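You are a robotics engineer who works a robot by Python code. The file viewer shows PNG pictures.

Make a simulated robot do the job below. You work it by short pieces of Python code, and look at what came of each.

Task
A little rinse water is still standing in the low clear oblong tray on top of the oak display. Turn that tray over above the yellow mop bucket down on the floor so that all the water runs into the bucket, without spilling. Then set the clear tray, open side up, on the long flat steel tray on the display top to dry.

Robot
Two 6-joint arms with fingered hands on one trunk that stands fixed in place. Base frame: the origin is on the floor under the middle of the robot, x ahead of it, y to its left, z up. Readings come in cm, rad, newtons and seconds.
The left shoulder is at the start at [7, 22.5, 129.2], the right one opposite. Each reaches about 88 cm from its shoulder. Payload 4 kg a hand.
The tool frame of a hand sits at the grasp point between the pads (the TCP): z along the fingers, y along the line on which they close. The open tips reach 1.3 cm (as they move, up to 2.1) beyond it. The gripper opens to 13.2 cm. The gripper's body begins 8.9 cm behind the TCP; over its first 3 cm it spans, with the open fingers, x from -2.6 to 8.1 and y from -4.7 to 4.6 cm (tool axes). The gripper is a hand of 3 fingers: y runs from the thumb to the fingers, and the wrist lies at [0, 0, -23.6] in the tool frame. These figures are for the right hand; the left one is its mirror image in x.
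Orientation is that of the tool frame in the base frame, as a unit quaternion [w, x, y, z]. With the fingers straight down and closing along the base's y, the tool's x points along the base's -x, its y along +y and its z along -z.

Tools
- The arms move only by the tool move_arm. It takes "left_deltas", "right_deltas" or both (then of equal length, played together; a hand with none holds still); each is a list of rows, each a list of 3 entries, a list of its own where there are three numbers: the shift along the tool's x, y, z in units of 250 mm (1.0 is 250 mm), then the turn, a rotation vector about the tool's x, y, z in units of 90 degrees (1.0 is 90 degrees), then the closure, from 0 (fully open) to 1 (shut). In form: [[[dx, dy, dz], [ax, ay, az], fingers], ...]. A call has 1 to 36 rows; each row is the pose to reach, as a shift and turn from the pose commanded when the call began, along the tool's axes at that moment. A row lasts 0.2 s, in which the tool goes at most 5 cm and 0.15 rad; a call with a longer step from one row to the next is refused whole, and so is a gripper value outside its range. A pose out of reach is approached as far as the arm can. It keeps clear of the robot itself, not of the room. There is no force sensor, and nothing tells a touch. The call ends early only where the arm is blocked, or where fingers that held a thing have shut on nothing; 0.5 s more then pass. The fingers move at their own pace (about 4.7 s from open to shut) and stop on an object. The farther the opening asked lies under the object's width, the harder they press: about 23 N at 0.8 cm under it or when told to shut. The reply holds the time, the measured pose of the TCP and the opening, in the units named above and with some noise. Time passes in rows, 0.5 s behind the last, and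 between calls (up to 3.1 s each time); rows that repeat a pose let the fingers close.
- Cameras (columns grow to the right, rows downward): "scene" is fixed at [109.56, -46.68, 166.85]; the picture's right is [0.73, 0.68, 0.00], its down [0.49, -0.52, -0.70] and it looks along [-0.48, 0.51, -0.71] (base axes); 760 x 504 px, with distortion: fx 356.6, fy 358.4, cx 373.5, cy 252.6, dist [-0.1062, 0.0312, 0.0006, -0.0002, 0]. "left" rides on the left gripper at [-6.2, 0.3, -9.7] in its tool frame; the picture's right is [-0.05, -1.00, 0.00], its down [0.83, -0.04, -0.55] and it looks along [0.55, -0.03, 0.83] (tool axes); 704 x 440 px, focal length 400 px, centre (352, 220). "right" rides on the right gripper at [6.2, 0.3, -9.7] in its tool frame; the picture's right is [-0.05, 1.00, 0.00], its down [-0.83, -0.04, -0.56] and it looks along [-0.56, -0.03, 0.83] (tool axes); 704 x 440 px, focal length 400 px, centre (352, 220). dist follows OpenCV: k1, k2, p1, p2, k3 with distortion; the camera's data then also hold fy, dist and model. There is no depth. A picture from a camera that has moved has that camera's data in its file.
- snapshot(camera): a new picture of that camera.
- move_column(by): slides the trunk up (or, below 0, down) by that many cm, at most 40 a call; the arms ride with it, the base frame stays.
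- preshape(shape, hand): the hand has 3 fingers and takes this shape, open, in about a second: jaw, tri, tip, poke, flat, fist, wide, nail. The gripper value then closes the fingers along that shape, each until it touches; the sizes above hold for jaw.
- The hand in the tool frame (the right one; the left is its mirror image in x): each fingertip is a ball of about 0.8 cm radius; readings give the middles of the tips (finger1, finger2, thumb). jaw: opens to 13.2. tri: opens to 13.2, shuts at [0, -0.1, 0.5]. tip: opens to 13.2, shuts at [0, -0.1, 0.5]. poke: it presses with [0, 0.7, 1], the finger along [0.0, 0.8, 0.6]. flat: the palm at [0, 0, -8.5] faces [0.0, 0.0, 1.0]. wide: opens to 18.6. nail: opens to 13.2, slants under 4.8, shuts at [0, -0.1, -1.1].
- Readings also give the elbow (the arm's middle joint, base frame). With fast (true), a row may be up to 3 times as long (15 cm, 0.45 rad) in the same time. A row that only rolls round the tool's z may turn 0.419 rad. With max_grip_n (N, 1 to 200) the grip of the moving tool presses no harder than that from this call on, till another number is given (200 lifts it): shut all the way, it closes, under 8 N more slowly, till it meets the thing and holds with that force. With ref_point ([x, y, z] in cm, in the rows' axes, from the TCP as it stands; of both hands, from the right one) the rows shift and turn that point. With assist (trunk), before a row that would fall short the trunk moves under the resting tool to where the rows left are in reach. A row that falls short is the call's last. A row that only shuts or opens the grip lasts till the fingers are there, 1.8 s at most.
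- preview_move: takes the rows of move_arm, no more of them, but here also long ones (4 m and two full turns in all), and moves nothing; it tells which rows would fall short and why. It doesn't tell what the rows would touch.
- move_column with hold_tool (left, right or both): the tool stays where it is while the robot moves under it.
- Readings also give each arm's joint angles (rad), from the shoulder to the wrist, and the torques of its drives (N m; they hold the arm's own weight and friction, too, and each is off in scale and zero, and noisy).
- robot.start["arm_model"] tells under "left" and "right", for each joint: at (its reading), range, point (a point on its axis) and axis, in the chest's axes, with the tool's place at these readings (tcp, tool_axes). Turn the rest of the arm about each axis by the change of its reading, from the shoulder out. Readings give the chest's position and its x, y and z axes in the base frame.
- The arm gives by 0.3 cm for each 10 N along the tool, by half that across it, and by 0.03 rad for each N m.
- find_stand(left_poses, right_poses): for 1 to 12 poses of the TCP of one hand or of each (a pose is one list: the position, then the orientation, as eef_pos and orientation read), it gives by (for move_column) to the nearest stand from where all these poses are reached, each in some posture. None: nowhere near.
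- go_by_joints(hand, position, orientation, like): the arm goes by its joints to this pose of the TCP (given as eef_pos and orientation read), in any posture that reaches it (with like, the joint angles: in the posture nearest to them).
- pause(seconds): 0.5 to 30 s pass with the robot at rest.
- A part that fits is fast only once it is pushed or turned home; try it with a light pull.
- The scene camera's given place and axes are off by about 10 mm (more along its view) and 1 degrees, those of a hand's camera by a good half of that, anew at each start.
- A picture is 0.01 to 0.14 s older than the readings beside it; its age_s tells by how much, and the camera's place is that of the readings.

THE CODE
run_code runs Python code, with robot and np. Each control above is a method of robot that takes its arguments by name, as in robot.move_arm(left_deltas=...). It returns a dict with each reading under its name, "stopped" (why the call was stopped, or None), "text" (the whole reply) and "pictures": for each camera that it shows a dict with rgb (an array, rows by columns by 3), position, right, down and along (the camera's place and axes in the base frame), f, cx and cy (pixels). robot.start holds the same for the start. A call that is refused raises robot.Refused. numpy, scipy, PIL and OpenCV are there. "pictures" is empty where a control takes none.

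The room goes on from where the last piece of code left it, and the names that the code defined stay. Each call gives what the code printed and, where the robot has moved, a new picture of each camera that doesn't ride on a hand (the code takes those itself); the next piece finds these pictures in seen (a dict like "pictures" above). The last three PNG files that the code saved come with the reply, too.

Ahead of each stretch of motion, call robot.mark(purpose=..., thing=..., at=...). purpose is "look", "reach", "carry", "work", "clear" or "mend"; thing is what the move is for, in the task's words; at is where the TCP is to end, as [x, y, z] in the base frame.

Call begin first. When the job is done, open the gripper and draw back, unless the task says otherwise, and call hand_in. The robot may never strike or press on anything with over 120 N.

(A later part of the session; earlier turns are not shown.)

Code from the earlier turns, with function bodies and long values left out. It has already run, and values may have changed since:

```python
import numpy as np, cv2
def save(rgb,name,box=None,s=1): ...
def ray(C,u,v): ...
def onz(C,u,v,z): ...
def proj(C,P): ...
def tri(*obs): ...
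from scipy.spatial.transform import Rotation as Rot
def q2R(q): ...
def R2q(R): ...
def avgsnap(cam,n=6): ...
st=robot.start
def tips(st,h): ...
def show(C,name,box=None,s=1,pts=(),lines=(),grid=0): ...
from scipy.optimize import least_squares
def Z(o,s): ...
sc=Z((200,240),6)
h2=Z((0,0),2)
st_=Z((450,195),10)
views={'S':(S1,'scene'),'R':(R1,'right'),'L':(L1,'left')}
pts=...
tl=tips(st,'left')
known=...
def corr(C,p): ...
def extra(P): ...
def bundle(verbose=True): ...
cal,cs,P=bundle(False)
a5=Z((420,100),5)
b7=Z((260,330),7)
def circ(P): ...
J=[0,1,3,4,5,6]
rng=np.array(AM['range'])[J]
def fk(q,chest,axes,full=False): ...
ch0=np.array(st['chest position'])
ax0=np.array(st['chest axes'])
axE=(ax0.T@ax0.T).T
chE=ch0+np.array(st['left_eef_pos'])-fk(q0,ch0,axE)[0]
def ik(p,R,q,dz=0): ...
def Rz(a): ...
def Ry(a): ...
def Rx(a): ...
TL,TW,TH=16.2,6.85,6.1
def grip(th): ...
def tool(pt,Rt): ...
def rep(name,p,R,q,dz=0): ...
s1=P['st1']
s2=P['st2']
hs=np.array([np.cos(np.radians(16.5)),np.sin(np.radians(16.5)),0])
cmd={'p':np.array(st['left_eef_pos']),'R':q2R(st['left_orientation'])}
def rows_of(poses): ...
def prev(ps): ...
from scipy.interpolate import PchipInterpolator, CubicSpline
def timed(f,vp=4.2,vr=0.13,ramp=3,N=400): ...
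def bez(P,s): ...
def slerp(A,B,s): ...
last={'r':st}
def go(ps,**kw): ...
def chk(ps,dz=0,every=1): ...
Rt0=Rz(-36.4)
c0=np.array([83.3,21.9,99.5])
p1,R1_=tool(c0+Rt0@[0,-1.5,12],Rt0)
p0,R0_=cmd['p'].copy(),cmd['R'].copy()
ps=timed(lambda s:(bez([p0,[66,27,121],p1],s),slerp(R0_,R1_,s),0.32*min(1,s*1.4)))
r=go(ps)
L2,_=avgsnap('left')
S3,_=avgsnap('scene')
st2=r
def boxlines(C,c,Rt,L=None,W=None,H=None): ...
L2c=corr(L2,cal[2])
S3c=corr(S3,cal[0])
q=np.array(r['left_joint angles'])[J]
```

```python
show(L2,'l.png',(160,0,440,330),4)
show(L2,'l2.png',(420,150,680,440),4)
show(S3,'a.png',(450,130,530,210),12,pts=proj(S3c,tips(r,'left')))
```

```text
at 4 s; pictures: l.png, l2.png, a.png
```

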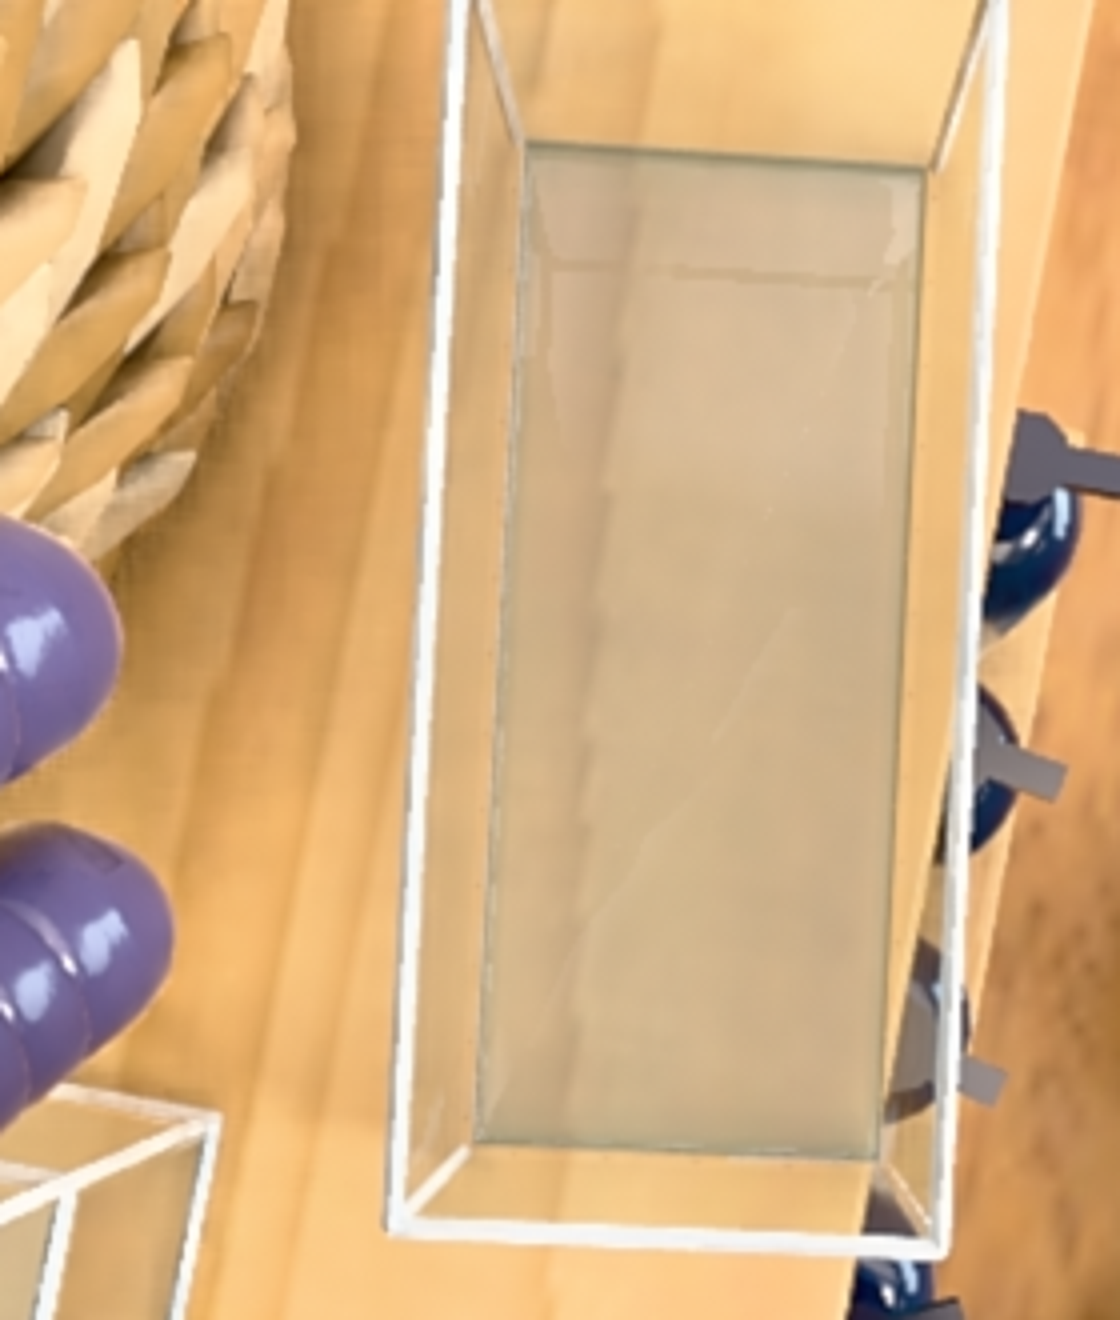

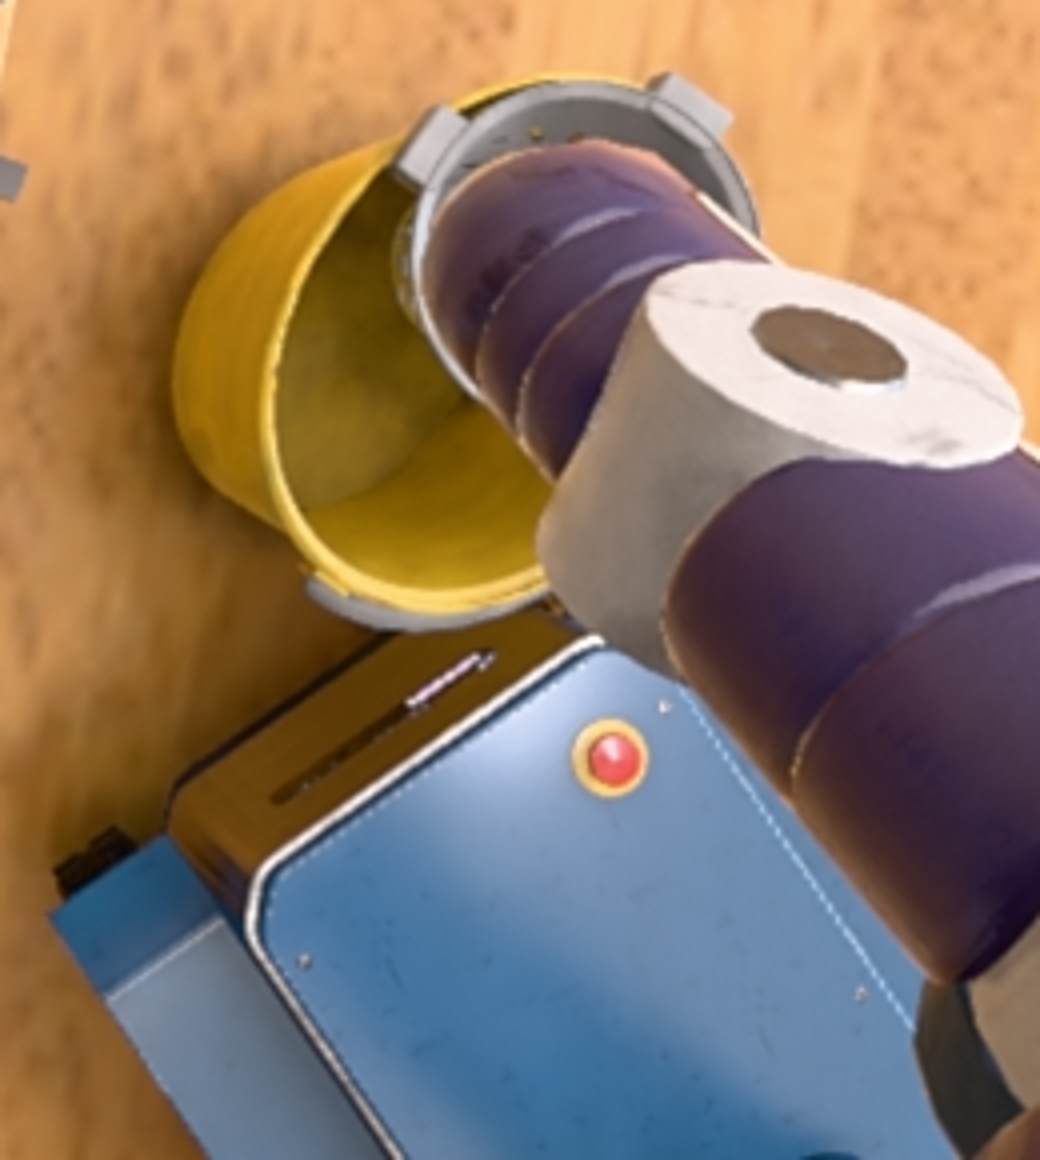

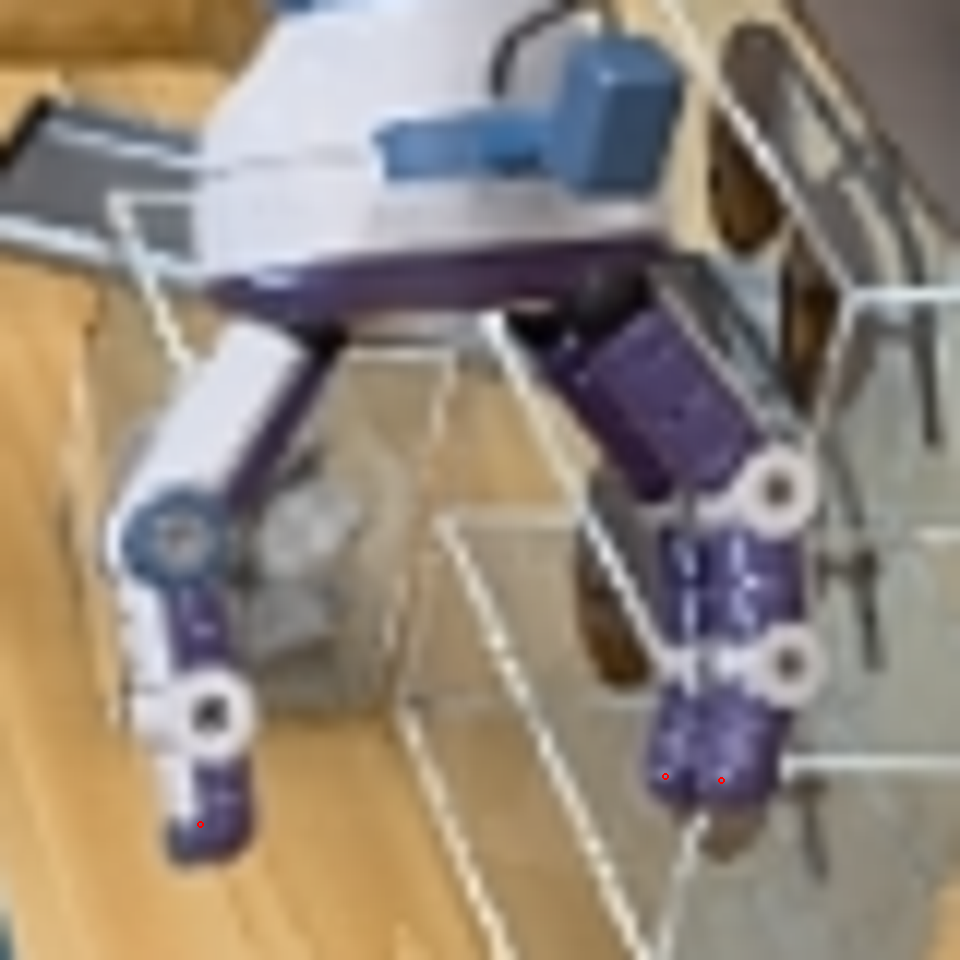

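```python
views['L2']=(L2,'left')
m=Z((160,0),4);n_=Z((420,150),4);s12=Z((450,130),12)
pts['tA0'].append(('L2',m(935,170)));pts['tB0'].append(('L2',m(520,143)))
pts['tC1']=[('S',st_(399,175)),('L2',m(397,1226))]
pts['tD1']=[('S',st_(165,204)),('L2',m(940,1248))]
pts['tC0']=[('S',st_(361,337)),('L2',m(468,1150))]
pts['tD0']=[('S',st_(131,369)),('L2',m(880,1165))]
for k,uv in [('sc1',(664,707)),('sc2',(304,961)),('sc3',(860,994)),('estop',(610,758)),('f1',(49,914)),('f2',(106,999))]: pts[k].append(('L2',n_(*uv)))
pts['tab3']=[('S',sc(841,1018)),('L2',n_(395,163))]
pts['tab4']=[('S',sc(807,1081)),('L2',n_(444,105))]
pts['rack0']=[('S',a5(402,638)),('L2',m(216,1117))]
t2=tips(st2,'left')
known=[k for k in known if k[0]!='L']+[('S',t2[0],s12(735,772),.7),('S',t2[1],s12(683,768),.7),('S',t2[2],s12(208,822),.7),
 ('L2',t2[0],h2(318,318),4),('L2',t2[1],h2(353,463),4),('L2',t2[2],h2(1114,428),4),
 ('L',tl[0],h2(145,306),7),('L',tl[1],h2(199,458),7),('L',tl[2],h2(1259,433),7)]
extra0=extra
def extra(P):
    r=extra0(P)
    for c in 'ABCD': r+=list((P['t%s0'%c][:2]-P['t%s1'%c][:2])/.08)+[(P['t%s0'%c][2]-P['tA0'][2])/.1,(P['t%s1'%c][2]-P['tA1'][2])/.05]
    return r+[(P['rack0'][2]-P['tA0'][2])/.15]
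cal,cs,P=bundle(True)
```

```text
36.4776242104675 [[-0.77 -0.6   1.95  0.33 -0.92  0.16]
 [ 0.43  0.31  0.38 -0.01 -0.15  0.09]
 [-0.45 -0.23  1.   -0.4   0.29 -0.02]]
dcorner [90.64  6.41 99.24] [('S', array([-0.5, -0.3])), ('R', array([0.1, 1.3]))]
shelf0 [84.13  4.28 11.79] [('S', array([-0.2,  0. ])), ('R', array([0.3, 0.2]))]
shelf1 [85.42  5.37 51.2 ] [('S', array([ 0.3, -0.1])), ('R', array([-0.4, -0.3]))]
shelf2 [85.23  5.22 75.31] [('S', array([ 0.1, -0. ])), ('R', array([-0.2, -0.1]))]
wcorner [95.46  3.75 94.53] [('S', array([ 0.1, -0.1])), ('R', array([-0.2, -0. ]))]
wbot [94.62  4.73 47.96] [('S', array([-0.5,  0.2])), ('R', array([0.8, 0.5]))]
tA0 [ 87.53  13.88 100.02] [('S', array([-0.2,  0.4])), ('R', array([-0.4, -0.9])), ('L2', array([-0.3, -0.1]))]
tA1 [ 87.52  13.85 105.89] [('S', array([-0. ,  0.2])), ('R', array([0.5, 0. ]))]
tB1 [ 91.56  19.26 105.89] [('S', array([0.1, 0.3])), ('R', array([0.1, 0.1]))]
tB0 [ 91.58  19.26 100.01] [('S', array([-0.2, -0.3])), ('R', array([-0.1,  0. ])), ('L2', array([-0.,  0.]))]
60a [113.52   1.12  96.72] [('S', array([ 0.1, -0.1])), ('R', array([-0.2, -0.2]))]
60b [125.91 -11.48  96.64] [('S', array([-0.1,  0. ])), ('R', array([0.2, 0.1]))]
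box1 [110.56   5.47  94.62] [('S', array([ 0.6, -0.3])), ('R', array([-1.1, -0.9]))]
box2 [116.92  -3.08  94.53] [('S', array([-0.2,  0. ])), ('R', array([0.3, 0.6]))]
box3 [122.43  -7.47  94.71] [('S', array([0.1, 0. ])), ('R', array([ 0. , -0.4]))]
sc1 [ 22.89 -13.98  26.44] [('S', array([0.1, 0.1])), ('L', array([-0.3,  0.1])), ('L2', array([ 0.4, -0.3]))]
sc2 [22.9  14.04 26.34] [('S', array([ 0.3, -0.4])), ('L', array([ 0.3, -0. ])), ('L2', array([ 0.3, -0.2]))]
sc3 [  0.8  -14.11  26.53] [('S', array([0. , 0.1])), ('L', array([-0.6,  0.1])), ('L2', array([ 0.3, -0.5]))]
sc4 [ 0.82 14.2  26.57] [('S', array([-0.6,  0.1])), ('L', array([-0.5, -0.4]))]
estop [22.43 -9.21 26.68] [('S', array([ 0.1, -0.1])), ('L', array([-0.3,  0.2])), ('L2', array([ 0.2, -0.5]))]
f1 [29.46 26.05 15.22] [('S', array([-0.2,  0.1])), ('L', array([ 0.1, -0.4])), ('L2', array([-0.2,  0.5]))]
f2 [24.87 25.9  19.73] [('S', array([ 0. , -0.7])), ('L', array([0.8, 0.2])), ('L2', array([-0.3, -0.4]))]
f3 [ 24.86 -25.81  19.81] [('S', array([0.1, 0.5])), ('L', array([-0.2,  0.6]))]
tab1 [ 36.91 -27.25  28.45] [('S', array([0.4, 0.2])), ('L', array([0.3, 0.7]))]
tab2 [ 38.62 -31.44  28.79] [('S', array([-0., -0.])), ('L', array([-0., -0.]))]
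st1 [ 44.9   57.66 100.97] [('S', array([ 0.4, -0.4])), ('L', array([0.2, 0. ]))]
st2 [ 42.73  65.73 100.98] [('S', array([0.2, 0.2])), ('L', array([0. , 0.1]))]
tC1 [ 78.57  29.06 105.89] [('S', array([ 0.2, -0.1])), ('L2', array([-0. , -0.1]))]
tD1 [ 74.53  23.67 105.89] [('S', array([-0. , -0.3])), ('L2', array([-0.4, -0.2]))]
tC0 [ 78.59  29.06 100.04] [('S', array([-0.4,  0.1])), ('L2', array([-0.1,  0. ]))]
tD0 [74.59 23.71 99.98] [('S', array([ 0.1, -0.1])), ('L2', array([0.6, 0.1]))]
tab3 [ 61.31 -18.25  28.37] [('S', array([0.2, 0.1])), ('L2', array([0.3, 0.3]))]
tab4 [ 62.75 -22.59  28.88] [('S', array([-0., -0.])), ('L2', array([-0., -0.]))]
rack0 [ 81.3   32.06 100.08] [('S', array([-0.8,  0.3])), ('L2', array([-0.4, -0.1]))]
S [-0.2 -0. ]
S [-0.04  0.19]
S [-0.1  -0.86]
S [ 0.2  -0.06]
S [-0.47  0.06]
S [ 0.8  -0.36]
R [ 2.34 -2.07]
R [-0.5   1.33]
R [1.53 2.8 ]
S [0.36 0.49]
S [-0.06  0.56]
S [0.49 0.27]
L2 [-2.18 -3.99]
L2 [-3.28  2.41]
L2 [2.91 1.98]
L [ 6.91 -0.02]
L [12.51  1.85]
L [1.23 4.43]
at 4 s; pictures: none, as the robot has not moved
```

```python
TL,TW,TH=16.5,7.0,6.0
c0=np.array([83.05,21.46,100.0]);Rt0=Rz(-37.05)
Sc=cs['S'];s1=P['st1'];s2=P['st2']
for th in [50,55,60]:
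  for gx in [0,-1,-2,-3]:
    RG=grip(th);pG=np.array([gx,0,TH-2.4])
    g=tool(c0,Rt0)
    ps=[(*g,.3)]
    w=g[0]-23.6*g[1][:,2]
    print(th,gx,w,'%.1f'%np.linalg.norm(w-[7.05,22.5,129.2]),prev(ps)[:130])
for th in [55]:
  for l in [11,12,13,14,15]:
    RG=grip(th);pG=np.array([0,0,TH-2.4])
    c=(s1+s2)/2+hs*l;c[2]=100.2
    g=tool(c,Rz(16.5))
    ps=[(*tool(np.array([62,35,115]),Rz(0)),.3),(*tool(np.array([60,55,114]),Rz(16.5)),.3),(*tool(c+[0,0,12],Rz(16.5)),.3),(*tool(c+[0,0,8],Rz(16.5)),.3),(*tool(c+[0,0,4],Rz(16.5)),.3),(*g,.3)]
    w=g[0]-23.6*g[1][:,2]
    print(th,l,w,prev(ps)[:230])
```

```text
50 0 [ 70.94  30.6  121.68] 64.8 left hand would fall short: row 1 (row 1: the arm is stretched; short by 0.6 cm and 0.0 rad; another posture of the arm reaches th
50 -1 [ 70.14  31.2  121.68] 64.1 every row is in reach
50 -2 [ 69.35  31.8  121.68] 63.4 every row is in reach
50 -3 [ 68.55  32.41 121.68] 62.7 every row is in reach
55 0 [ 72.25  29.62 122.93] 65.9 left hand would fall short: row 1 (row 1: the arm is stretched; short by 3.2 cm and 0.0 rad; no clear posture reaches the last pos
55 -1 [ 71.45  30.22 122.93] 65.2 left hand would fall short: row 1 (row 1: the arm is stretched; short by 1.3 cm and 0.0 rad; no clear posture reaches the last pos
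55 -2 [ 70.65  30.82 122.93] 64.4 every row is in reach
55 -3 [ 69.85  31.42 122.93] 63.7 every row is in reach
60 0 [ 73.63  28.57 124.04] 67.1 left hand would fall short: row 1 (row 1: the arm is stretched; short by 5.1 cm and 0.035 rad; no clear posture reaches the last p
60 -1 [ 72.83  29.17 124.04] 66.3 left hand would fall short: row 1 (row 1: the arm is stretched; short by 4.1 cm and 0.035 rad; no clear posture reaches the last p
60 -2 [ 72.04  29.77 124.04] 65.6 left hand would fall short: row 1 (row 1: the arm is stretched; short by 2.7 cm and 0.017 rad; no clear posture reaches the last p
60 -3 [ 71.24  30.38 124.04] 64.9 left hand would fall short: row 1 (row 1: the arm is stretched; short by 0.8 cm and 0.0 rad; the last pose is in reach with the tr
55 11 [ 41.38  60.98 123.13] left hand would fall short: row 3, 4, 5 (row 3: joint 1 at its end (1 is at the shoulder); short by 4.7 cm and 0.0 rad; another posture of the arm reaches the last pose; with assist the robot looks for a place from which the rows 
55 12 [ 42.34  61.26 123.13] left hand would fall short: row 3 (row 3: joint 1 at its end (1 is at the shoulder); short by 1.9 cm and 0.0 rad; another posture of the arm reaches the last pose; with assist the robot looks for a place from which the rows are in
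55 13 [ 43.3   61.54 123.13] every row is in reach
55 14 [ 44.26  61.83 123.13] every row is in reach
55 15 [ 45.22  62.11 123.13] every row is in reach
at 4 s; pictures: scene
```

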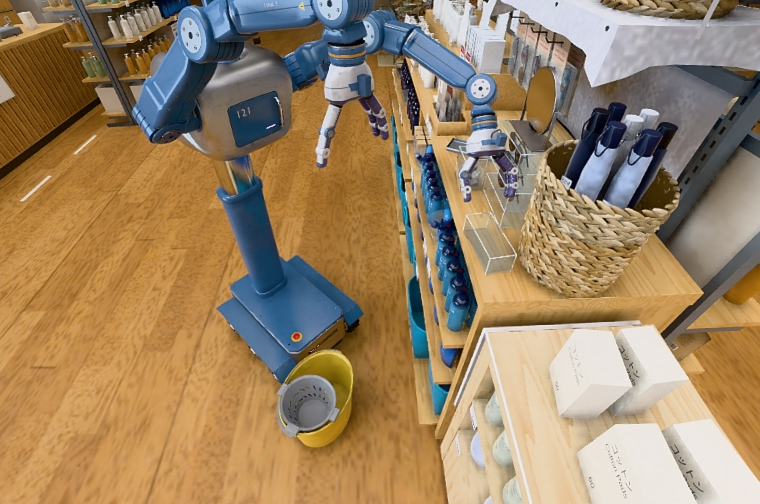

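```python
RG=grip(55);pG=np.array([-0.8,0,TH-2.4])
pg,Rg=tool(c0,Rt0)
p0,R0_=cmd['p'].copy(),cmd['R'].copy()
ps=timed(lambda s:(bez([p0,pg+Rt0@[-1.2,0.1,9],pg+Rt0@[-1.2,0.1,5],pg+Rt0@[-1.2,0,0.6],pg],s),slerp(R0_,Rg,min(1,2*s)),0.35),vp=2.2)
for p,R,g in ps: print(Rt0.T@(p-pg))
robot.mark(purpose='reach',thing='low clear oblong tray',at=[float(x) for x in pg])
r=go(ps)
def look(n=5):
    return corr(avgsnap('left',n)[0],cal[2]),corr(avgsnap('scene',n)[0],cal[0])
La,Sa=look()
show(La,'l.png',None,2,lines=boxlines(La,c0,Rt0),pts=proj(La,tips(r,'left')))
show(Sa,'a.png',(430,140,560,290),7,pts=proj(Sa,tips(r,'left')))
```

```text
[-2.59 -0.92 11.32]
[-2.2  -0.63 10.43]
[-1.74 -0.31  8.83]
[-1.42 -0.09  6.84]
[-1.2   0.    4.82]
[-0.99  0.03  2.8 ]
[-0.68  0.01  1.14]
[-0.26  0.    0.22]
[0. 0. 0.]
stopped: None
clock: 5.8
left_eef_pos: [81.79, 22.24, 104.44]
left_orientation: [0.277, 0.306, 0.906, -0.099]
left_finger_gap: 8.56
left_shape: jaw
left_fingertips: [[-1.2, 5.15, 0.45], [1.17, 5.2, 0.5], [-0.08, -5.2, 0.33]]
left_joint angles: [1.834, 0.134, 0.0, 0.651, 0.55, -0.806, 0.466]
left_joint torques: [19.32, 0.6, 0.83, -6.77, 0.21, 0.48, -0.03]
left_elbow: [38.62, 26.62, 134.58]
left hand out of reach, approached as far as the arm can: row 8 (row 8: the arm is stretched; short by 0.9 cm and 0.0 rad)
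right_eef_pos: [62.8, -5.04, 133.27]
left joints allow a turn about the tool's z of: [3.491, -2.443]
trunk travel left (down, up): [-82.5, 1.5]
chest position: [2.52, -0.05, 129.2]
chest axes: [[0.9998, 0.0002, -0.0191], [-0.0002, 1.0, 0.0], [0.0191, 0.0, 0.9998]]
err [-0.62  0.3   0.84] [ 0.04  0.98 -0.45]
at 6 s; pictures: scene, l.png, a.png
```

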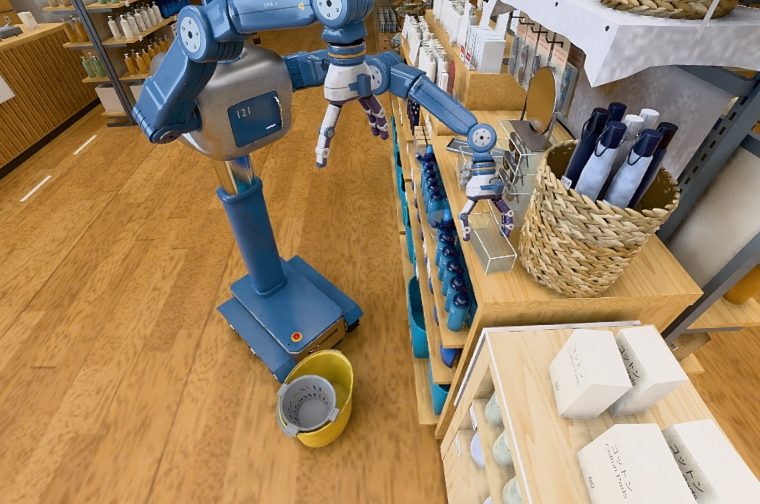

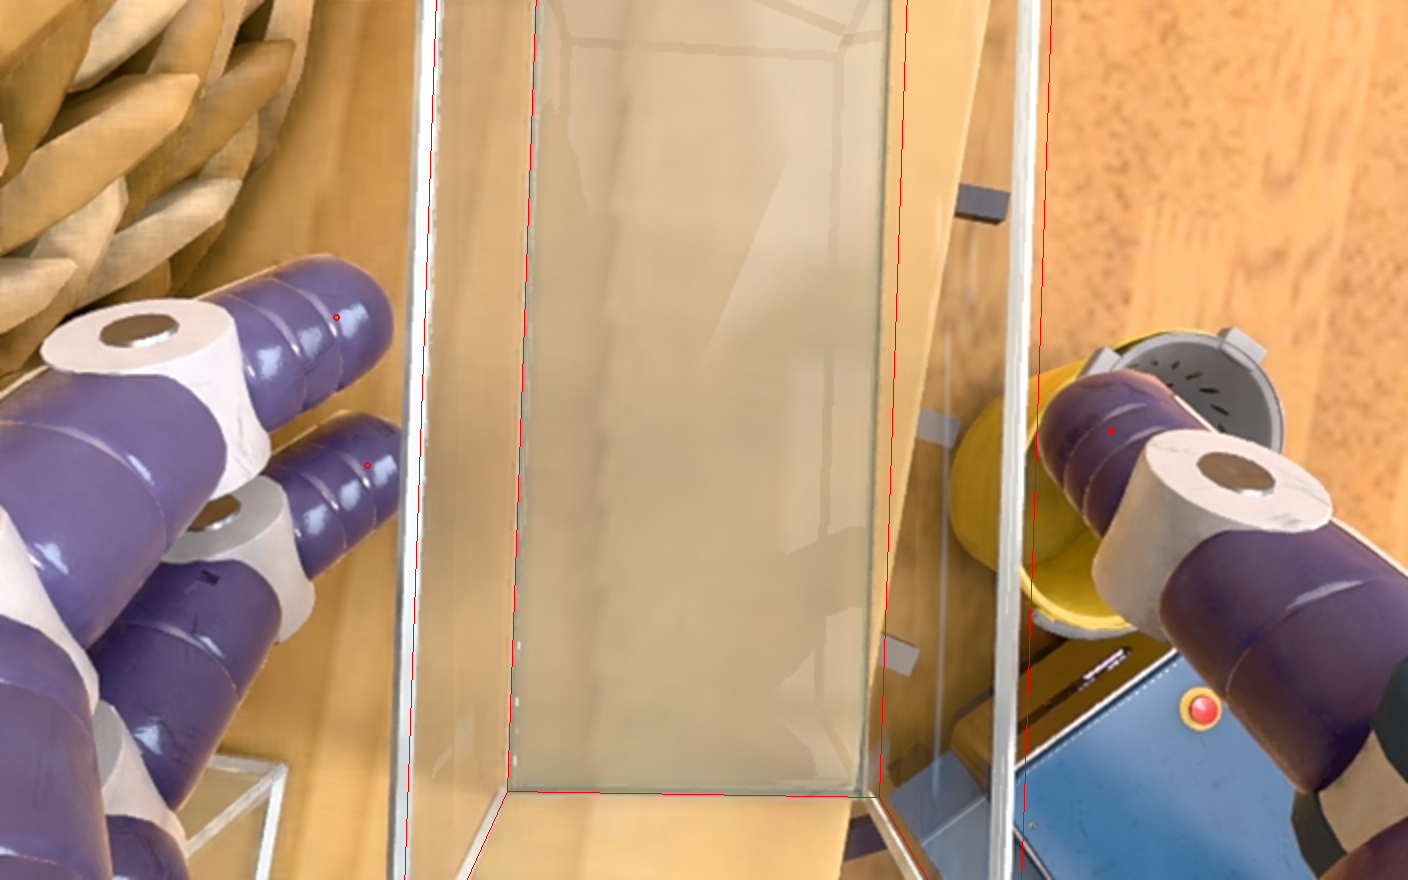

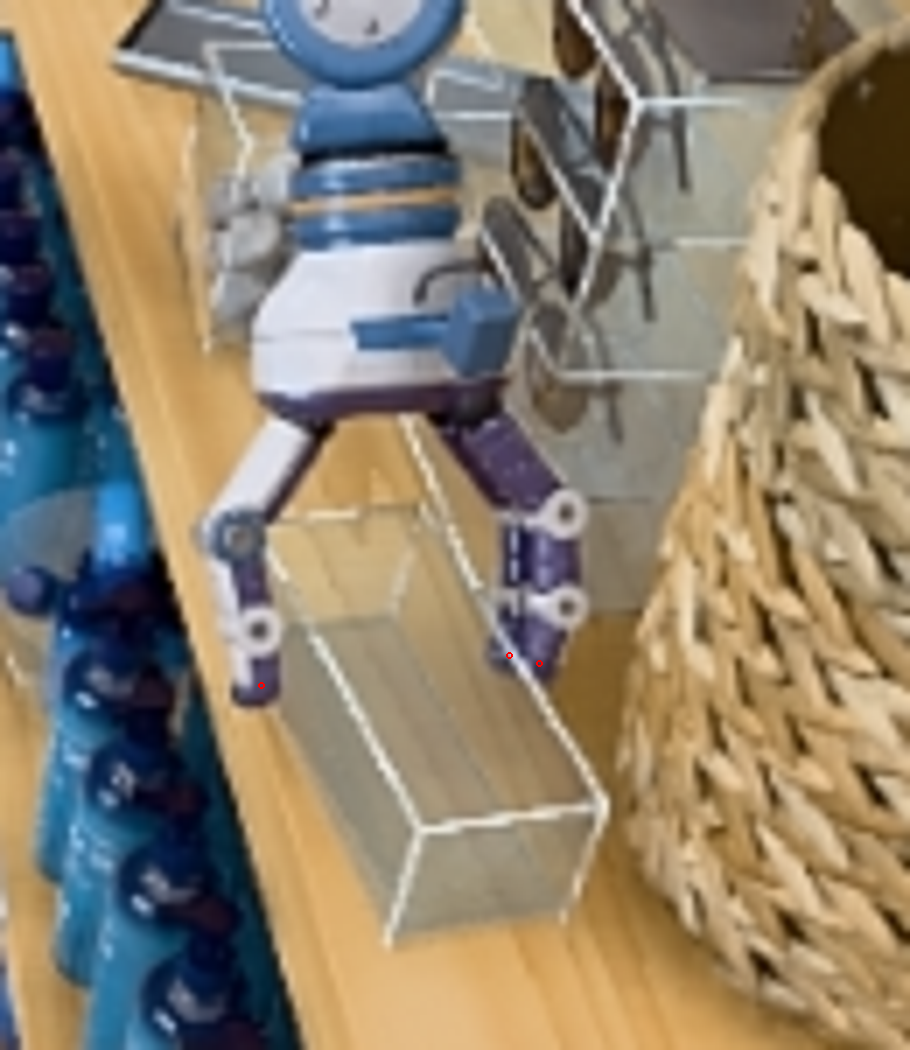

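```python
KEY='left fingertips at the last pose, as now bent (base frame)'
def ptips(d,a=(0,0,0)):
    v=robot.preview_move(left_deltas=[[list(map(float,d)),list(map(float,a)),0.35]])[KEY]
    return np.array(eval(v) if isinstance(v,str) else v).mean(0)
def getcmd():
    R=np.stack([(ptips(4*e)-ptips(-4*e))/200 for e in np.eye(3)],1)
    u,_,vt=np.linalg.svd(R);R=u@vt
    p=np.mean([ptips([0,0,0],a) for a in [(0,0,0),(1.999,0,0),(0,1.999,0),(0,0,1.999)]],0)
    return p,R
p,R=getcmd();print(p,np.degrees(Rot.from_matrix(R@Rg.T).as_rotvec()),Rt0.T@(p-c0))
cmd['p'],cmd['R']=p,R
for gx in [-1.4,-1.6,-1.8,-2]:
    pG=np.array([gx,0,3.6]);print(gx,prev([(*tool(c0,Rt0),.35)]))
for z in [105.9]:
    print([Rt0.T@(onz(La,*h2(*uv),z)-c0) for uv in [(418,10),(389,870),(1039,10),(1013,870)]])
print([Rt0.T@(onz(La,*h2(*uv),100)-c0) for uv in [(500,792),(875,797)]])
```

```text
[ 81.72  22.25 104.71] [ 0.13 -0.18  0.01] [-1.54 -0.17  4.71]
-1.4 left hand would fall short: row 1 (row 1: the arm is stretched; short by 0.8 cm and 0.0 rad; the last pose is in reach with the trunk moved by -5.0 cm; with assist the robot looks for a place from which the rows are in reach)
-1.6 left hand would fall short: row 1 (row 1: the arm is stretched; short by 0.6 cm and 0.0 rad; the last pose is in reach with the trunk moved by -5.0 cm; with assist the robot looks for a place from which the rows are in reach)
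-1.8 every row is in reach
-2 every row is in reach
[array([3.14, 3.73, 5.9 ]), array([-6.54,  3.71,  5.9 ]), array([ 3.56, -3.4 ,  5.9 ]), array([-6.46, -3.44,  5.9 ])]
[array([-8.26,  3.64,  0.  ]), array([-8.24, -3.41,  0.  ])]
at 6 s; pictures: scene
```

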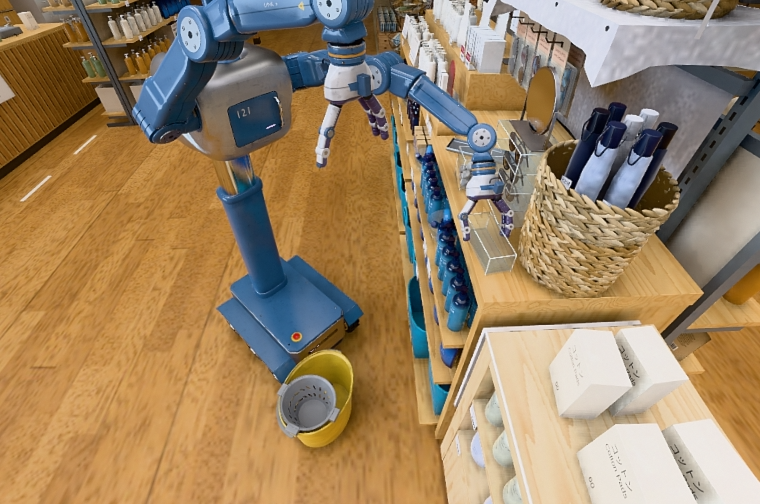

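```python
c0=c0+Rt0@[0,0.12,0]
pG=np.array([-1.9,0,3.85]);pg,Rg=tool(c0,Rt0)
ps=[(pg,Rg,.38),(pg,Rg,.62),(pg,Rg,.62)]
print(prev(ps))
robot.mark(purpose='reach',thing='low clear oblong tray',at=[float(x) for x in pg])
r=go(ps,max_grip_n=20)
La,Sa=look();Lg=La;stg=r
show(La,'l.png',None,2,lines=boxlines(La,c0,Rt0),pts=proj(La,tips(r,'left')))
show(Sa,'a.png',(430,140,560,290),7,pts=proj(Sa,tips(r,'left')))
```

```text
every row is in reach
stopped: None
clock: 8.0
left_eef_pos: [81.56, 22.57, 103.75]
left_orientation: [0.277, 0.306, 0.906, -0.099]
left_finger_gap: 6.38
left_shape: jaw
left_fingertips: [[-1.15, 3.95, 0.52], [1.24, 3.92, 0.42], [0.01, -4.16, 0.36]]
left_joint angles: [1.827, 0.141, 0.0, 0.658, 0.557, -0.798, 0.45]
left_joint torques: [19.76, -0.09, 0.92, -6.96, 0.25, 0.36, 0.03]
left_elbow: [38.67, 26.92, 134.53]
right_eef_pos: [62.93, -4.97, 133.11]
left joints allow a turn about the tool's z of: [0.0, -0.175]
trunk travel left (down, up): [-82.5, 1.5]
chest position: [2.6, 0.04, 129.15]
chest axes: [[0.9998, 0.0002, -0.0195], [-0.0002, 1.0, -0.0001], [0.0195, 0.0001, 0.9998]]
err [-0.05 -0.13 -0.1 ] [ 0.04  0.98 -0.45]
at 8 s; pictures: scene, l.png, a.png
```

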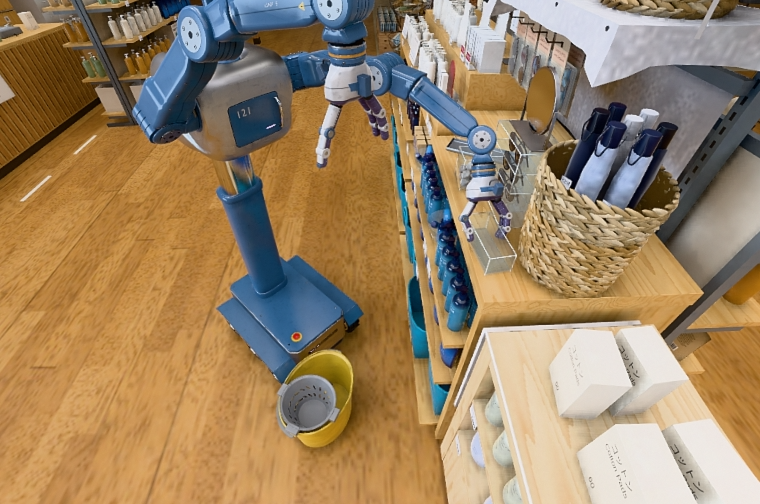

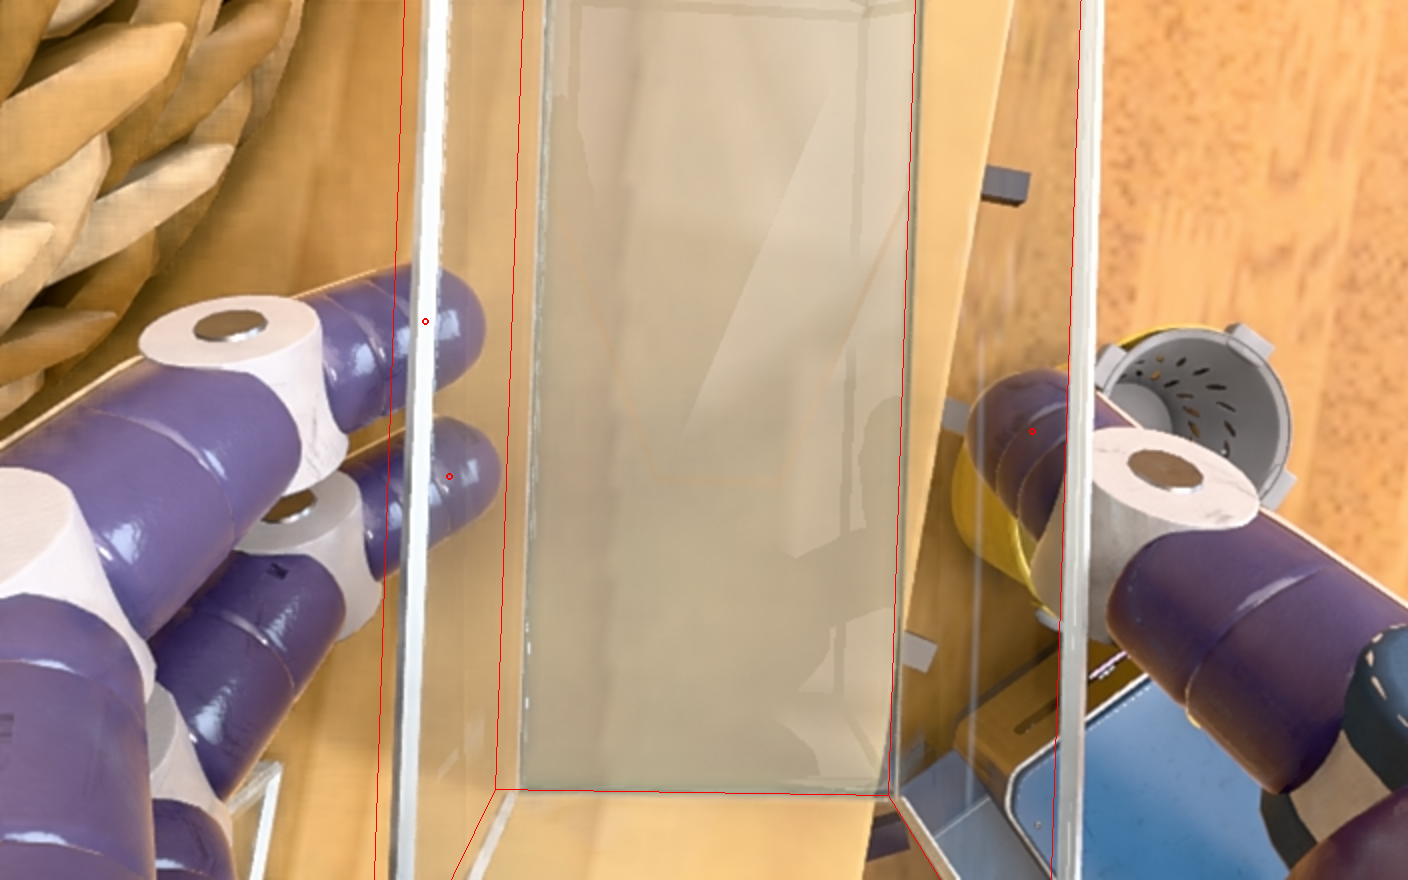

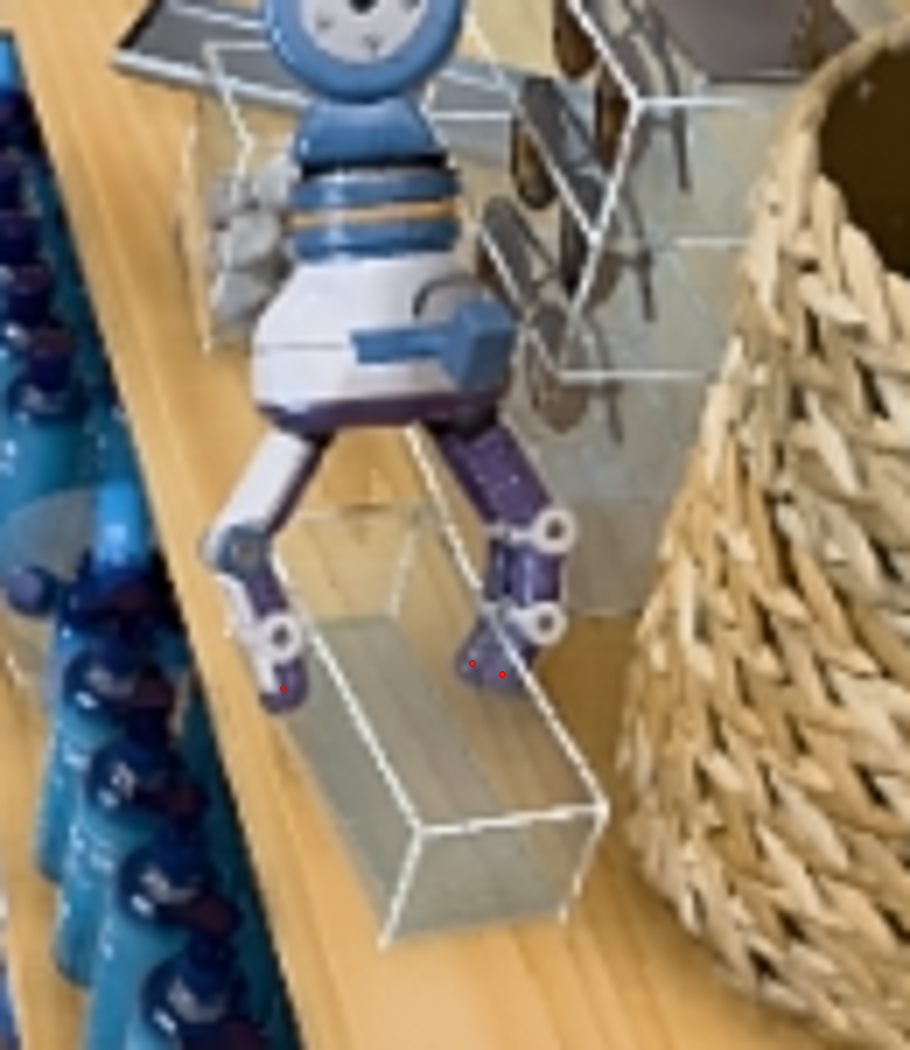

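```python
Rm=q2R(stg['left_orientation']);pm=np.array(stg['left_eef_pos'])
c0=c0+Rt0@[0,-0.25,0]
RG=Rt0.T@Rm;pG=Rt0.T@(pm-c0);print(pG,RG)
brim=np.array([onz(Sc,*b7(*p),27.7) for p in [(180,360),(260,245),(370,170),(480,148),(570,175),(630,250),(648,340),(635,450),(590,530),(480,660),(390,715),(290,732),(170,665),(135,560)]])
wrim=np.array([onz(Sc,*b7(*p),28.7) for p in [(146,520),(220,362),(360,312),(492,372),(533,490),(452,658),(310,708)]])
el=cv2.fitEllipse(brim[:,:2].astype(np.float32));print(el,circ(wrim))
print('from hand cam',np.array([onz(cs['L2'],*n_(*p),27.7) for p in [(330,230),(272,380),(285,510),(370,590),(470,598)]]))
tt=np.linspace(0,2*np.pi,80)
E=np.c_[el[1][0]/2*np.cos(tt),el[1][1]/2*np.sin(tt),0*tt]@Rz(el[2]).T+[el[0][0],el[0][1],27.7]
wc,wr=circ(wrim);Wr=np.c_[wc[0]+wr*np.cos(tt),wc[1]+wr*np.sin(tt),28.7+0*tt]
best=max(((min(np.linalg.norm(E[:,:2]-[x,y],axis=1).min(),np.hypot(x-wc[0],y-wc[1])-wr),x,y) for x in np.arange(38,56,.25) for y in np.arange(-14,-3,.25)));print(best)
show(cs['L2'],'l.png',(420,130,680,340),4,lines=[proj(cs['L2'],E),proj(cs['L2'],Wr)])
def ikm(p,R,q,dz,m):
    c,a=(ch0,ax0) if m==1 else (chE,axE)
    def r(x):
        pp,RR=fk(x,c+[0,0,dz],a)
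        return np.r_[pp-p,30*Rot.from_matrix(RR@R.T).as_rotvec(),.01*(x-q)]
    o=least_squares(r,q);return o.x,np.linalg.norm(o.fun[:6])
lip=np.array([TL/2,TW/2,TH])
for dz in [-40,-60]:
  for psi in [-50,-65]:
    print('dz',dz,'psi',psi);q=np.array([1.8,-.2,1.7,2.2,-.8,-1.6])
    for al,ph,z in [(0,0,42),(22,20,37),(35,50,34),(35,90,33),(30,120,34),(18,150,42),(8,172,48)]:
        Rt=Rz(psi)@Ry(al)@Rx(-ph);pt=np.array([45,-8,z])-Rt@lip
        q=rep(str((al,ph)),*tool(pt,Rt),q,dz)
```

```text
[-1.86  0.12  3.75] [[-0.83  0.01  0.56]
 [ 0.    1.   -0.01]
 [-0.56 -0.01 -0.83]]
((48.13554000854492, -19.227296829223633), (26.980289459228516, 36.228633880615234), 19.389448165893555) (array([ 49.97, -24.79]), np.float64(11.102917873525394))
from hand cam [[ 60.14 -12.74  27.7 ]
 [ 54.5   -4.43  27.7 ]
 [ 47.37  -0.54  27.7 ]
 [ 40.24  -2.15  27.7 ]
 [ 36.24  -7.08  27.7 ]]
(np.float64(6.403185940104231), np.float64(45.0), np.float64(-8.0))
dz -40 psi -50
(0, 0) tcp [35.9 -2.4 39.8] q [ 1.75 -0.84  2.07  2.98 -1.   -1.45] err 0.00 marg -0.44 elb [31. -2. 90.] wr [28.  8. 59.]
(22, 20) tcp [35.7 -3.1 39.9] q [ 1.88 -0.73  1.88  2.04 -0.6  -0.48] err 0.00 marg -0.33 elb [33.  1. 93.] wr [38.  6. 62.]
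(35, 50) tcp [37.1 -4.7 40.7] q [ 1.71 -0.42  1.55  1.24 -0.8   0.44] err 0.00 marg -0.01 elb [39.  9. 90.] wr [46.  8. 58.]
(35, 90) tcp [39.2 -4.6 41.6] q [ 1.4  -0.14  1.26  1.3  -1.26  0.65] err 0.00 marg 0.27 elb [40. 18. 80.] wr [47. 16. 49.]
(30, 120) tcp [40.5 -3.  42.6] q [ 1.12 -0.04  1.02  1.52 -1.64  0.81] err 0.00 marg 0.36 elb [37. 21. 72.] wr [43. 20. 41.]
(18, 150) tcp [40.9 -0.3 48.6] q [ 0.98 -0.06  0.98  1.81 -2.08  0.96] err 0.00 marg -0.08 elb [34. 21. 68.] wr [37. 19. 36.]
(8, 172) tcp [41.1  1.3 52.1] q [ 0.9  -0.14  0.96  2.12 -2.36  1.22] err 0.00 marg -0.35 elb [32. 18. 66.] wr [33. 15. 35.]
dz -40 psi -65
(0, 0) tcp [37.7 -0.3 39.8] q [ 1.74 -0.53  2.03  2.62 -0.91 -1.72] err 0.00 marg -0.13 elb [37.  6. 90.] wr [32. 12. 59.]
(22, 20) tcp [37.3 -0.8 39.9] q [ 1.86 -0.58  1.8   1.64 -0.53 -0.47] err 0.00 marg -0.18 elb [36.  5. 93.] wr [41.  7. 62.]
(35, 50) tcp [38.2 -2.7 40.7] q [ 1.67 -0.38  1.37  0.87 -0.9   0.55] err 0.00 marg 0.02 elb [40. 11. 88.] wr [50.  7. 58.]
(35, 90) tcp [40.3 -3.2 41.6] q [ 1.32 -0.14  0.94  1.   -1.41  0.86] err 0.00 marg 0.26 elb [39. 18. 78.] wr [53. 15. 49.]
(30, 120) tcp [41.9 -2.  42.6] q [ 0.98 -0.04  0.54  1.3  -1.76  1.14] err 0.00 marg 0.24 elb [34. 21. 68.] wr [50. 20. 41.]
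(18, 150) tcp [43.   0.5 48.6] q [ 0.9  -0.03  0.6   1.7  -2.08  1.31] err 0.00 marg -0.07 elb [32. 22. 66.] wr [44. 21. 36.]
(8, 172) tcp [43.7  2.  52.1] q [ 0.87 -0.09  0.71  2.02 -2.29  1.53] err 0.00 marg -0.28 elb [32. 20. 66.] wr [39. 17. 35.]
dz -60 psi -50
(0, 0) tcp [35.9 -2.4 39.8] q [ 2.68 -1.57  2.47  2.53 -1.59 -0.37] err 5.50 marg -1.17 elb [ 12. -10.  68.] wr [32. 13. 57.]
(22, 20) tcp [35.7 -3.1 39.9] q [ 2.91 -1.57  2.2   1.97 -1.69  0.2 ] err 1.39 marg -1.17 elb [ 12. -10.  68.] wr [39.  6. 61.]
(35, 50) tcp [37.1 -4.7 40.7] q [ 2.38 -0.67  1.95  1.37 -1.22  0.53] err 0.00 marg -0.27 elb [29.  2. 85.] wr [46.  8. 58.]
(35, 90) tcp [39.2 -4.6 41.6] q [ 2.03 -0.24  1.86  1.4  -1.38  0.65] err 0.00 marg 0.17 elb [39. 15. 80.] wr [47. 16. 49.]
(30, 120) tcp [40.5 -3.  42.6] q [ 1.79 -0.08  1.83  1.54 -1.67  0.66] err 0.00 marg 0.32 elb [42. 20. 72.] wr [43. 20. 41.]
(18, 150) tcp [40.9 -0.3 48.6] q [ 1.65 -0.12  1.88  1.74 -2.18  0.7 ] err 0.00 marg -0.17 elb [42. 19. 68.] wr [37. 19. 36.]
(8, 172) tcp [41.1  1.3 52.1] q [ 1.58 -0.31  1.9   2.05 -2.61  0.93] err 0.00 marg -0.60 elb [40. 13. 66.] wr [33. 15. 35.]
dz -60 psi -65
(0, 0) tcp [37.7 -0.3 39.8] q [ 2.76 -1.57  2.45  2.4  -1.65 -0.54] err 0.92 marg -1.17 elb [ 12. -10.  68.] wr [33. 13. 59.]
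(22, 20) tcp [37.3 -0.8 39.9] q [ 2.67 -1.06  2.14  1.6  -1.24 -0.13] err 0.00 marg -0.66 elb [20. -6. 82.] wr [41.  7. 62.]
(35, 50) tcp [38.2 -2.7 40.7] q [ 2.3  -0.57  1.78  1.07 -1.23  0.52] err 0.00 marg -0.17 elb [32.  5. 84.] wr [50.  7. 58.]
(35, 90) tcp [40.3 -3.2 41.6] q [ 1.97 -0.22  1.61  1.11 -1.47  0.8 ] err 0.00 marg 0.18 elb [40. 15. 78.] wr [53. 15. 49.]
(30, 120) tcp [41.9 -2.  42.6] q [ 1.75 -0.07  1.56  1.3  -1.72  0.88] err 0.00 marg 0.29 elb [42. 20. 71.] wr [50. 20. 41.]
(18, 150) tcp [43.   0.5 48.6] q [ 1.66 -0.06  1.66  1.56 -2.11  0.96] err 0.00 marg -0.11 elb [42. 21. 68.] wr [44. 21. 36.]
(8, 172) tcp [43.7  2.  52.1] q [ 1.61 -0.17  1.75  1.85 -2.46  1.15] err 0.00 marg -0.45 elb [41. 17. 67.] wr [39. 17. 35.]
at 8 s; pictures: l.png
```

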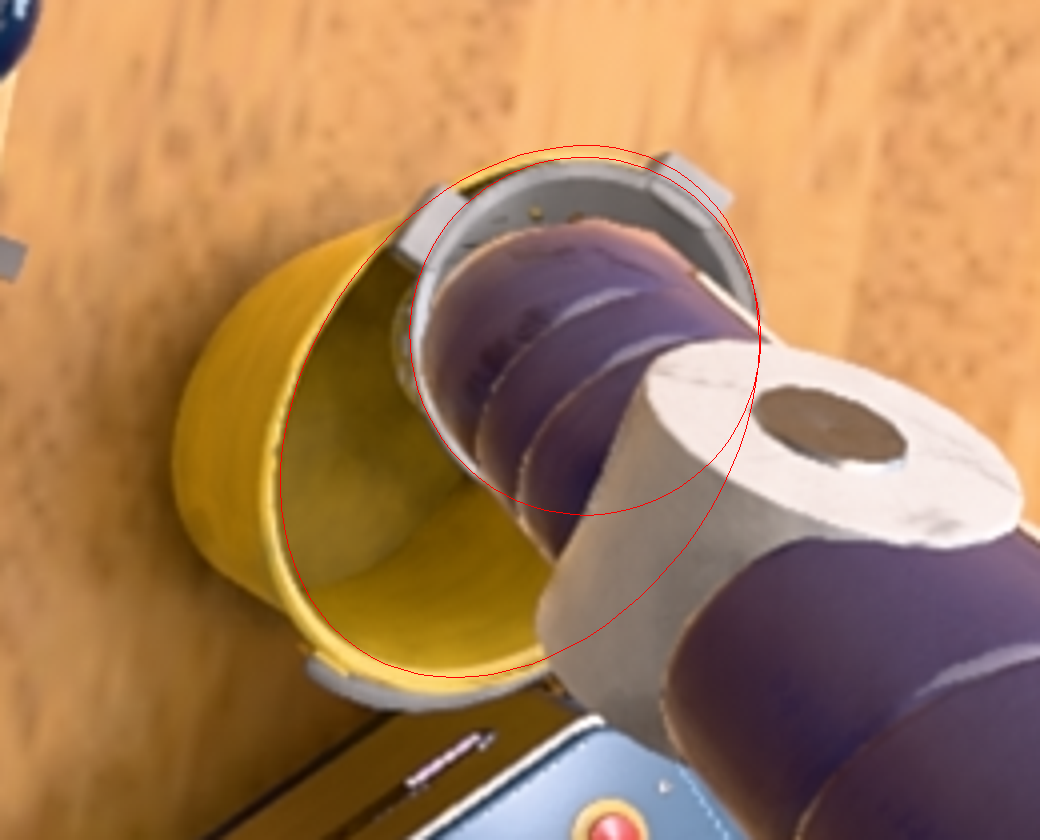

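```python
corners=np.array([[x*TL/2,y*TW/2,z*TH] for x in(-1,1) for y in(-1,1) for z in(0,1)])
def mkpour(K):
    K=np.array(K,float);I=PchipInterpolator(K[:,0],K[:,1:])
    def f(ph):
        psi,al,x,y,z=I(ph);Rt=Rz(psi)@Ry(al)@Rx(-ph);return np.array([x,y,z])-Rt@lip,Rt
    return f
def marg(q): return np.minimum(q-rng[:,0],rng[:,1]-q).min()
def test(K,dz=-40,step=10):
    f=mkpour(K);qs=[np.array([1.8,-.2,1.7,1.8,-.7,-1.4])]*2
    for ph in np.arange(K[0][0],K[-1][0]+.1,step):
        pt,Rt=f(ph);p,R=tool(pt,Rt);o=[ikm(p,R,qs[m],dz,m+1) for m in (0,1)];qs=[x[0] for x in o]
        print('%4d tilt %3.0f low %.1f'%(ph,np.degrees(np.arccos(Rt[2,2])),(pt+corners@Rt.T)[:,2].min()),'ctr',(pt+Rt[:,2]*3).round(0),'wr',(p-23.6*R[:,2]).round(0),qs[0],'m %.2f %.2f e %.1f %.1f'%(marg(qs[0]),marg(qs[1]),o[0][1],o[1][1]))
K=[[0,-95,5,44.5,-7.5,38],[20,-86,17,44.5,-7.5,36.5],[50,-70,26,44.2,-7.8,34.5],[90,-56,28,44,-8.3,32],[120,-52,26,44.5,-9,34],[150,-54,19,46.5,-11.5,46],[170,-57,12,47.5,-13.5,56]]
test(K)
```

```text
0 tilt   5 low 32.0 ctr [42.  1. 36.] wr [43. 14. 57.] [ 1.65 -0.23  1.59  1.59 -0.52 -1.43] m 0.17 0.14 e 0.0 0.0
  10 tilt  15 low 31.4 ctr [41.  1. 37.] wr [45. 12. 59.] [ 1.7  -0.31  1.58  1.26 -0.49 -0.87] m 0.09 0.06 e 0.0 0.0
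  20 tilt  26 low 31.1 ctr [40.  1. 37.] wr [46. 10. 60.] [ 1.71 -0.35  1.52  0.97 -0.57 -0.37] m 0.06 0.02 e 0.0 0.0
  30 tilt  36 low 31.0 ctr [39. -0. 38.] wr [48.  9. 60.] [ 1.68 -0.35  1.44  0.83 -0.7  -0.02] m 0.06 0.02 e 0.0 0.0
  40 tilt  46 low 31.0 ctr [38. -2. 38.] wr [49.  9. 59.] [ 1.64 -0.32  1.36  0.8  -0.83  0.21] m 0.08 0.05 e 0.0 0.0
  50 tilt  55 low 31.0 ctr [38. -3. 39.] wr [50. 10. 57.] [ 1.58 -0.28  1.28  0.83 -0.95  0.36] m 0.12 0.09 e 0.0 0.0
  60 tilt  63 low 31.1 ctr [37. -4. 39.] wr [50. 12. 54.] [ 1.49 -0.23  1.2   0.89 -1.06  0.46] m 0.17 0.15 e 0.0 0.0
  70 tilt  72 low 31.1 ctr [38. -4. 39.] wr [50. 14. 52.] [ 1.4  -0.18  1.11  0.97 -1.17  0.54] m 0.22 0.21 e 0.0 0.0
  80 tilt  81 low 31.3 ctr [38. -5. 39.] wr [49. 16. 49.] [ 1.31 -0.13  1.03  1.07 -1.28  0.62] m 0.27 0.26 e 0.0 0.0
  90 tilt  90 low 32.0 ctr [38. -5. 39.] wr [48. 17. 46.] [ 1.22 -0.1   0.94  1.16 -1.39  0.69] m 0.30 0.30 e 0.0 0.0
 100 tilt  99 low 32.3 ctr [39. -5. 40.] wr [46. 19. 43.] [ 1.14 -0.07  0.87  1.27 -1.49  0.76] m 0.33 0.33 e 0.0 0.0
 110 tilt 108 low 33.0 ctr [40. -5. 41.] wr [45. 19. 41.] [ 1.06 -0.05  0.8   1.39 -1.6   0.83] m 0.35 0.34 e 0.0 0.0
 120 tilt 117 low 34.0 ctr [40. -5. 42.] wr [43. 20. 39.] [ 0.98 -0.05  0.73  1.5  -1.7   0.92] m 0.31 0.31 e 0.0 0.0
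 130 tilt 126 low 36.6 ctr [42. -5. 44.] wr [42. 19. 38.] [ 0.97 -0.05  0.75  1.62 -1.8   1.  ] m 0.21 0.20 e 0.0 0.0
 140 tilt 135 low 41.2 ctr [43. -5. 48.] wr [41. 18. 39.] [ 1.04 -0.08  0.88  1.73 -1.91  1.03] m 0.10 0.09 e 0.0 0.0
 150 tilt 145 low 46.0 ctr [44. -5. 53.] wr [40. 17. 41.] [ 1.11 -0.11  1.02  1.86 -2.02  1.09] m -0.01 -0.04 e 0.0 0.0
 160 tilt 155 low 50.8 ctr [45. -6. 57.] wr [39. 14. 43.] [ 1.17 -0.17  1.13  1.99 -2.14  1.17] m -0.13 -0.16 e 0.0 0.0
 170 tilt 164 low 56.0 ctr [46. -6. 61.] wr [38. 12. 45.] [ 1.25 -0.24  1.25  2.16 -2.26  1.29] m -0.25 -0.29 e 0.0 0.0
at 8 s; pictures: none, as the robot has not moved
```

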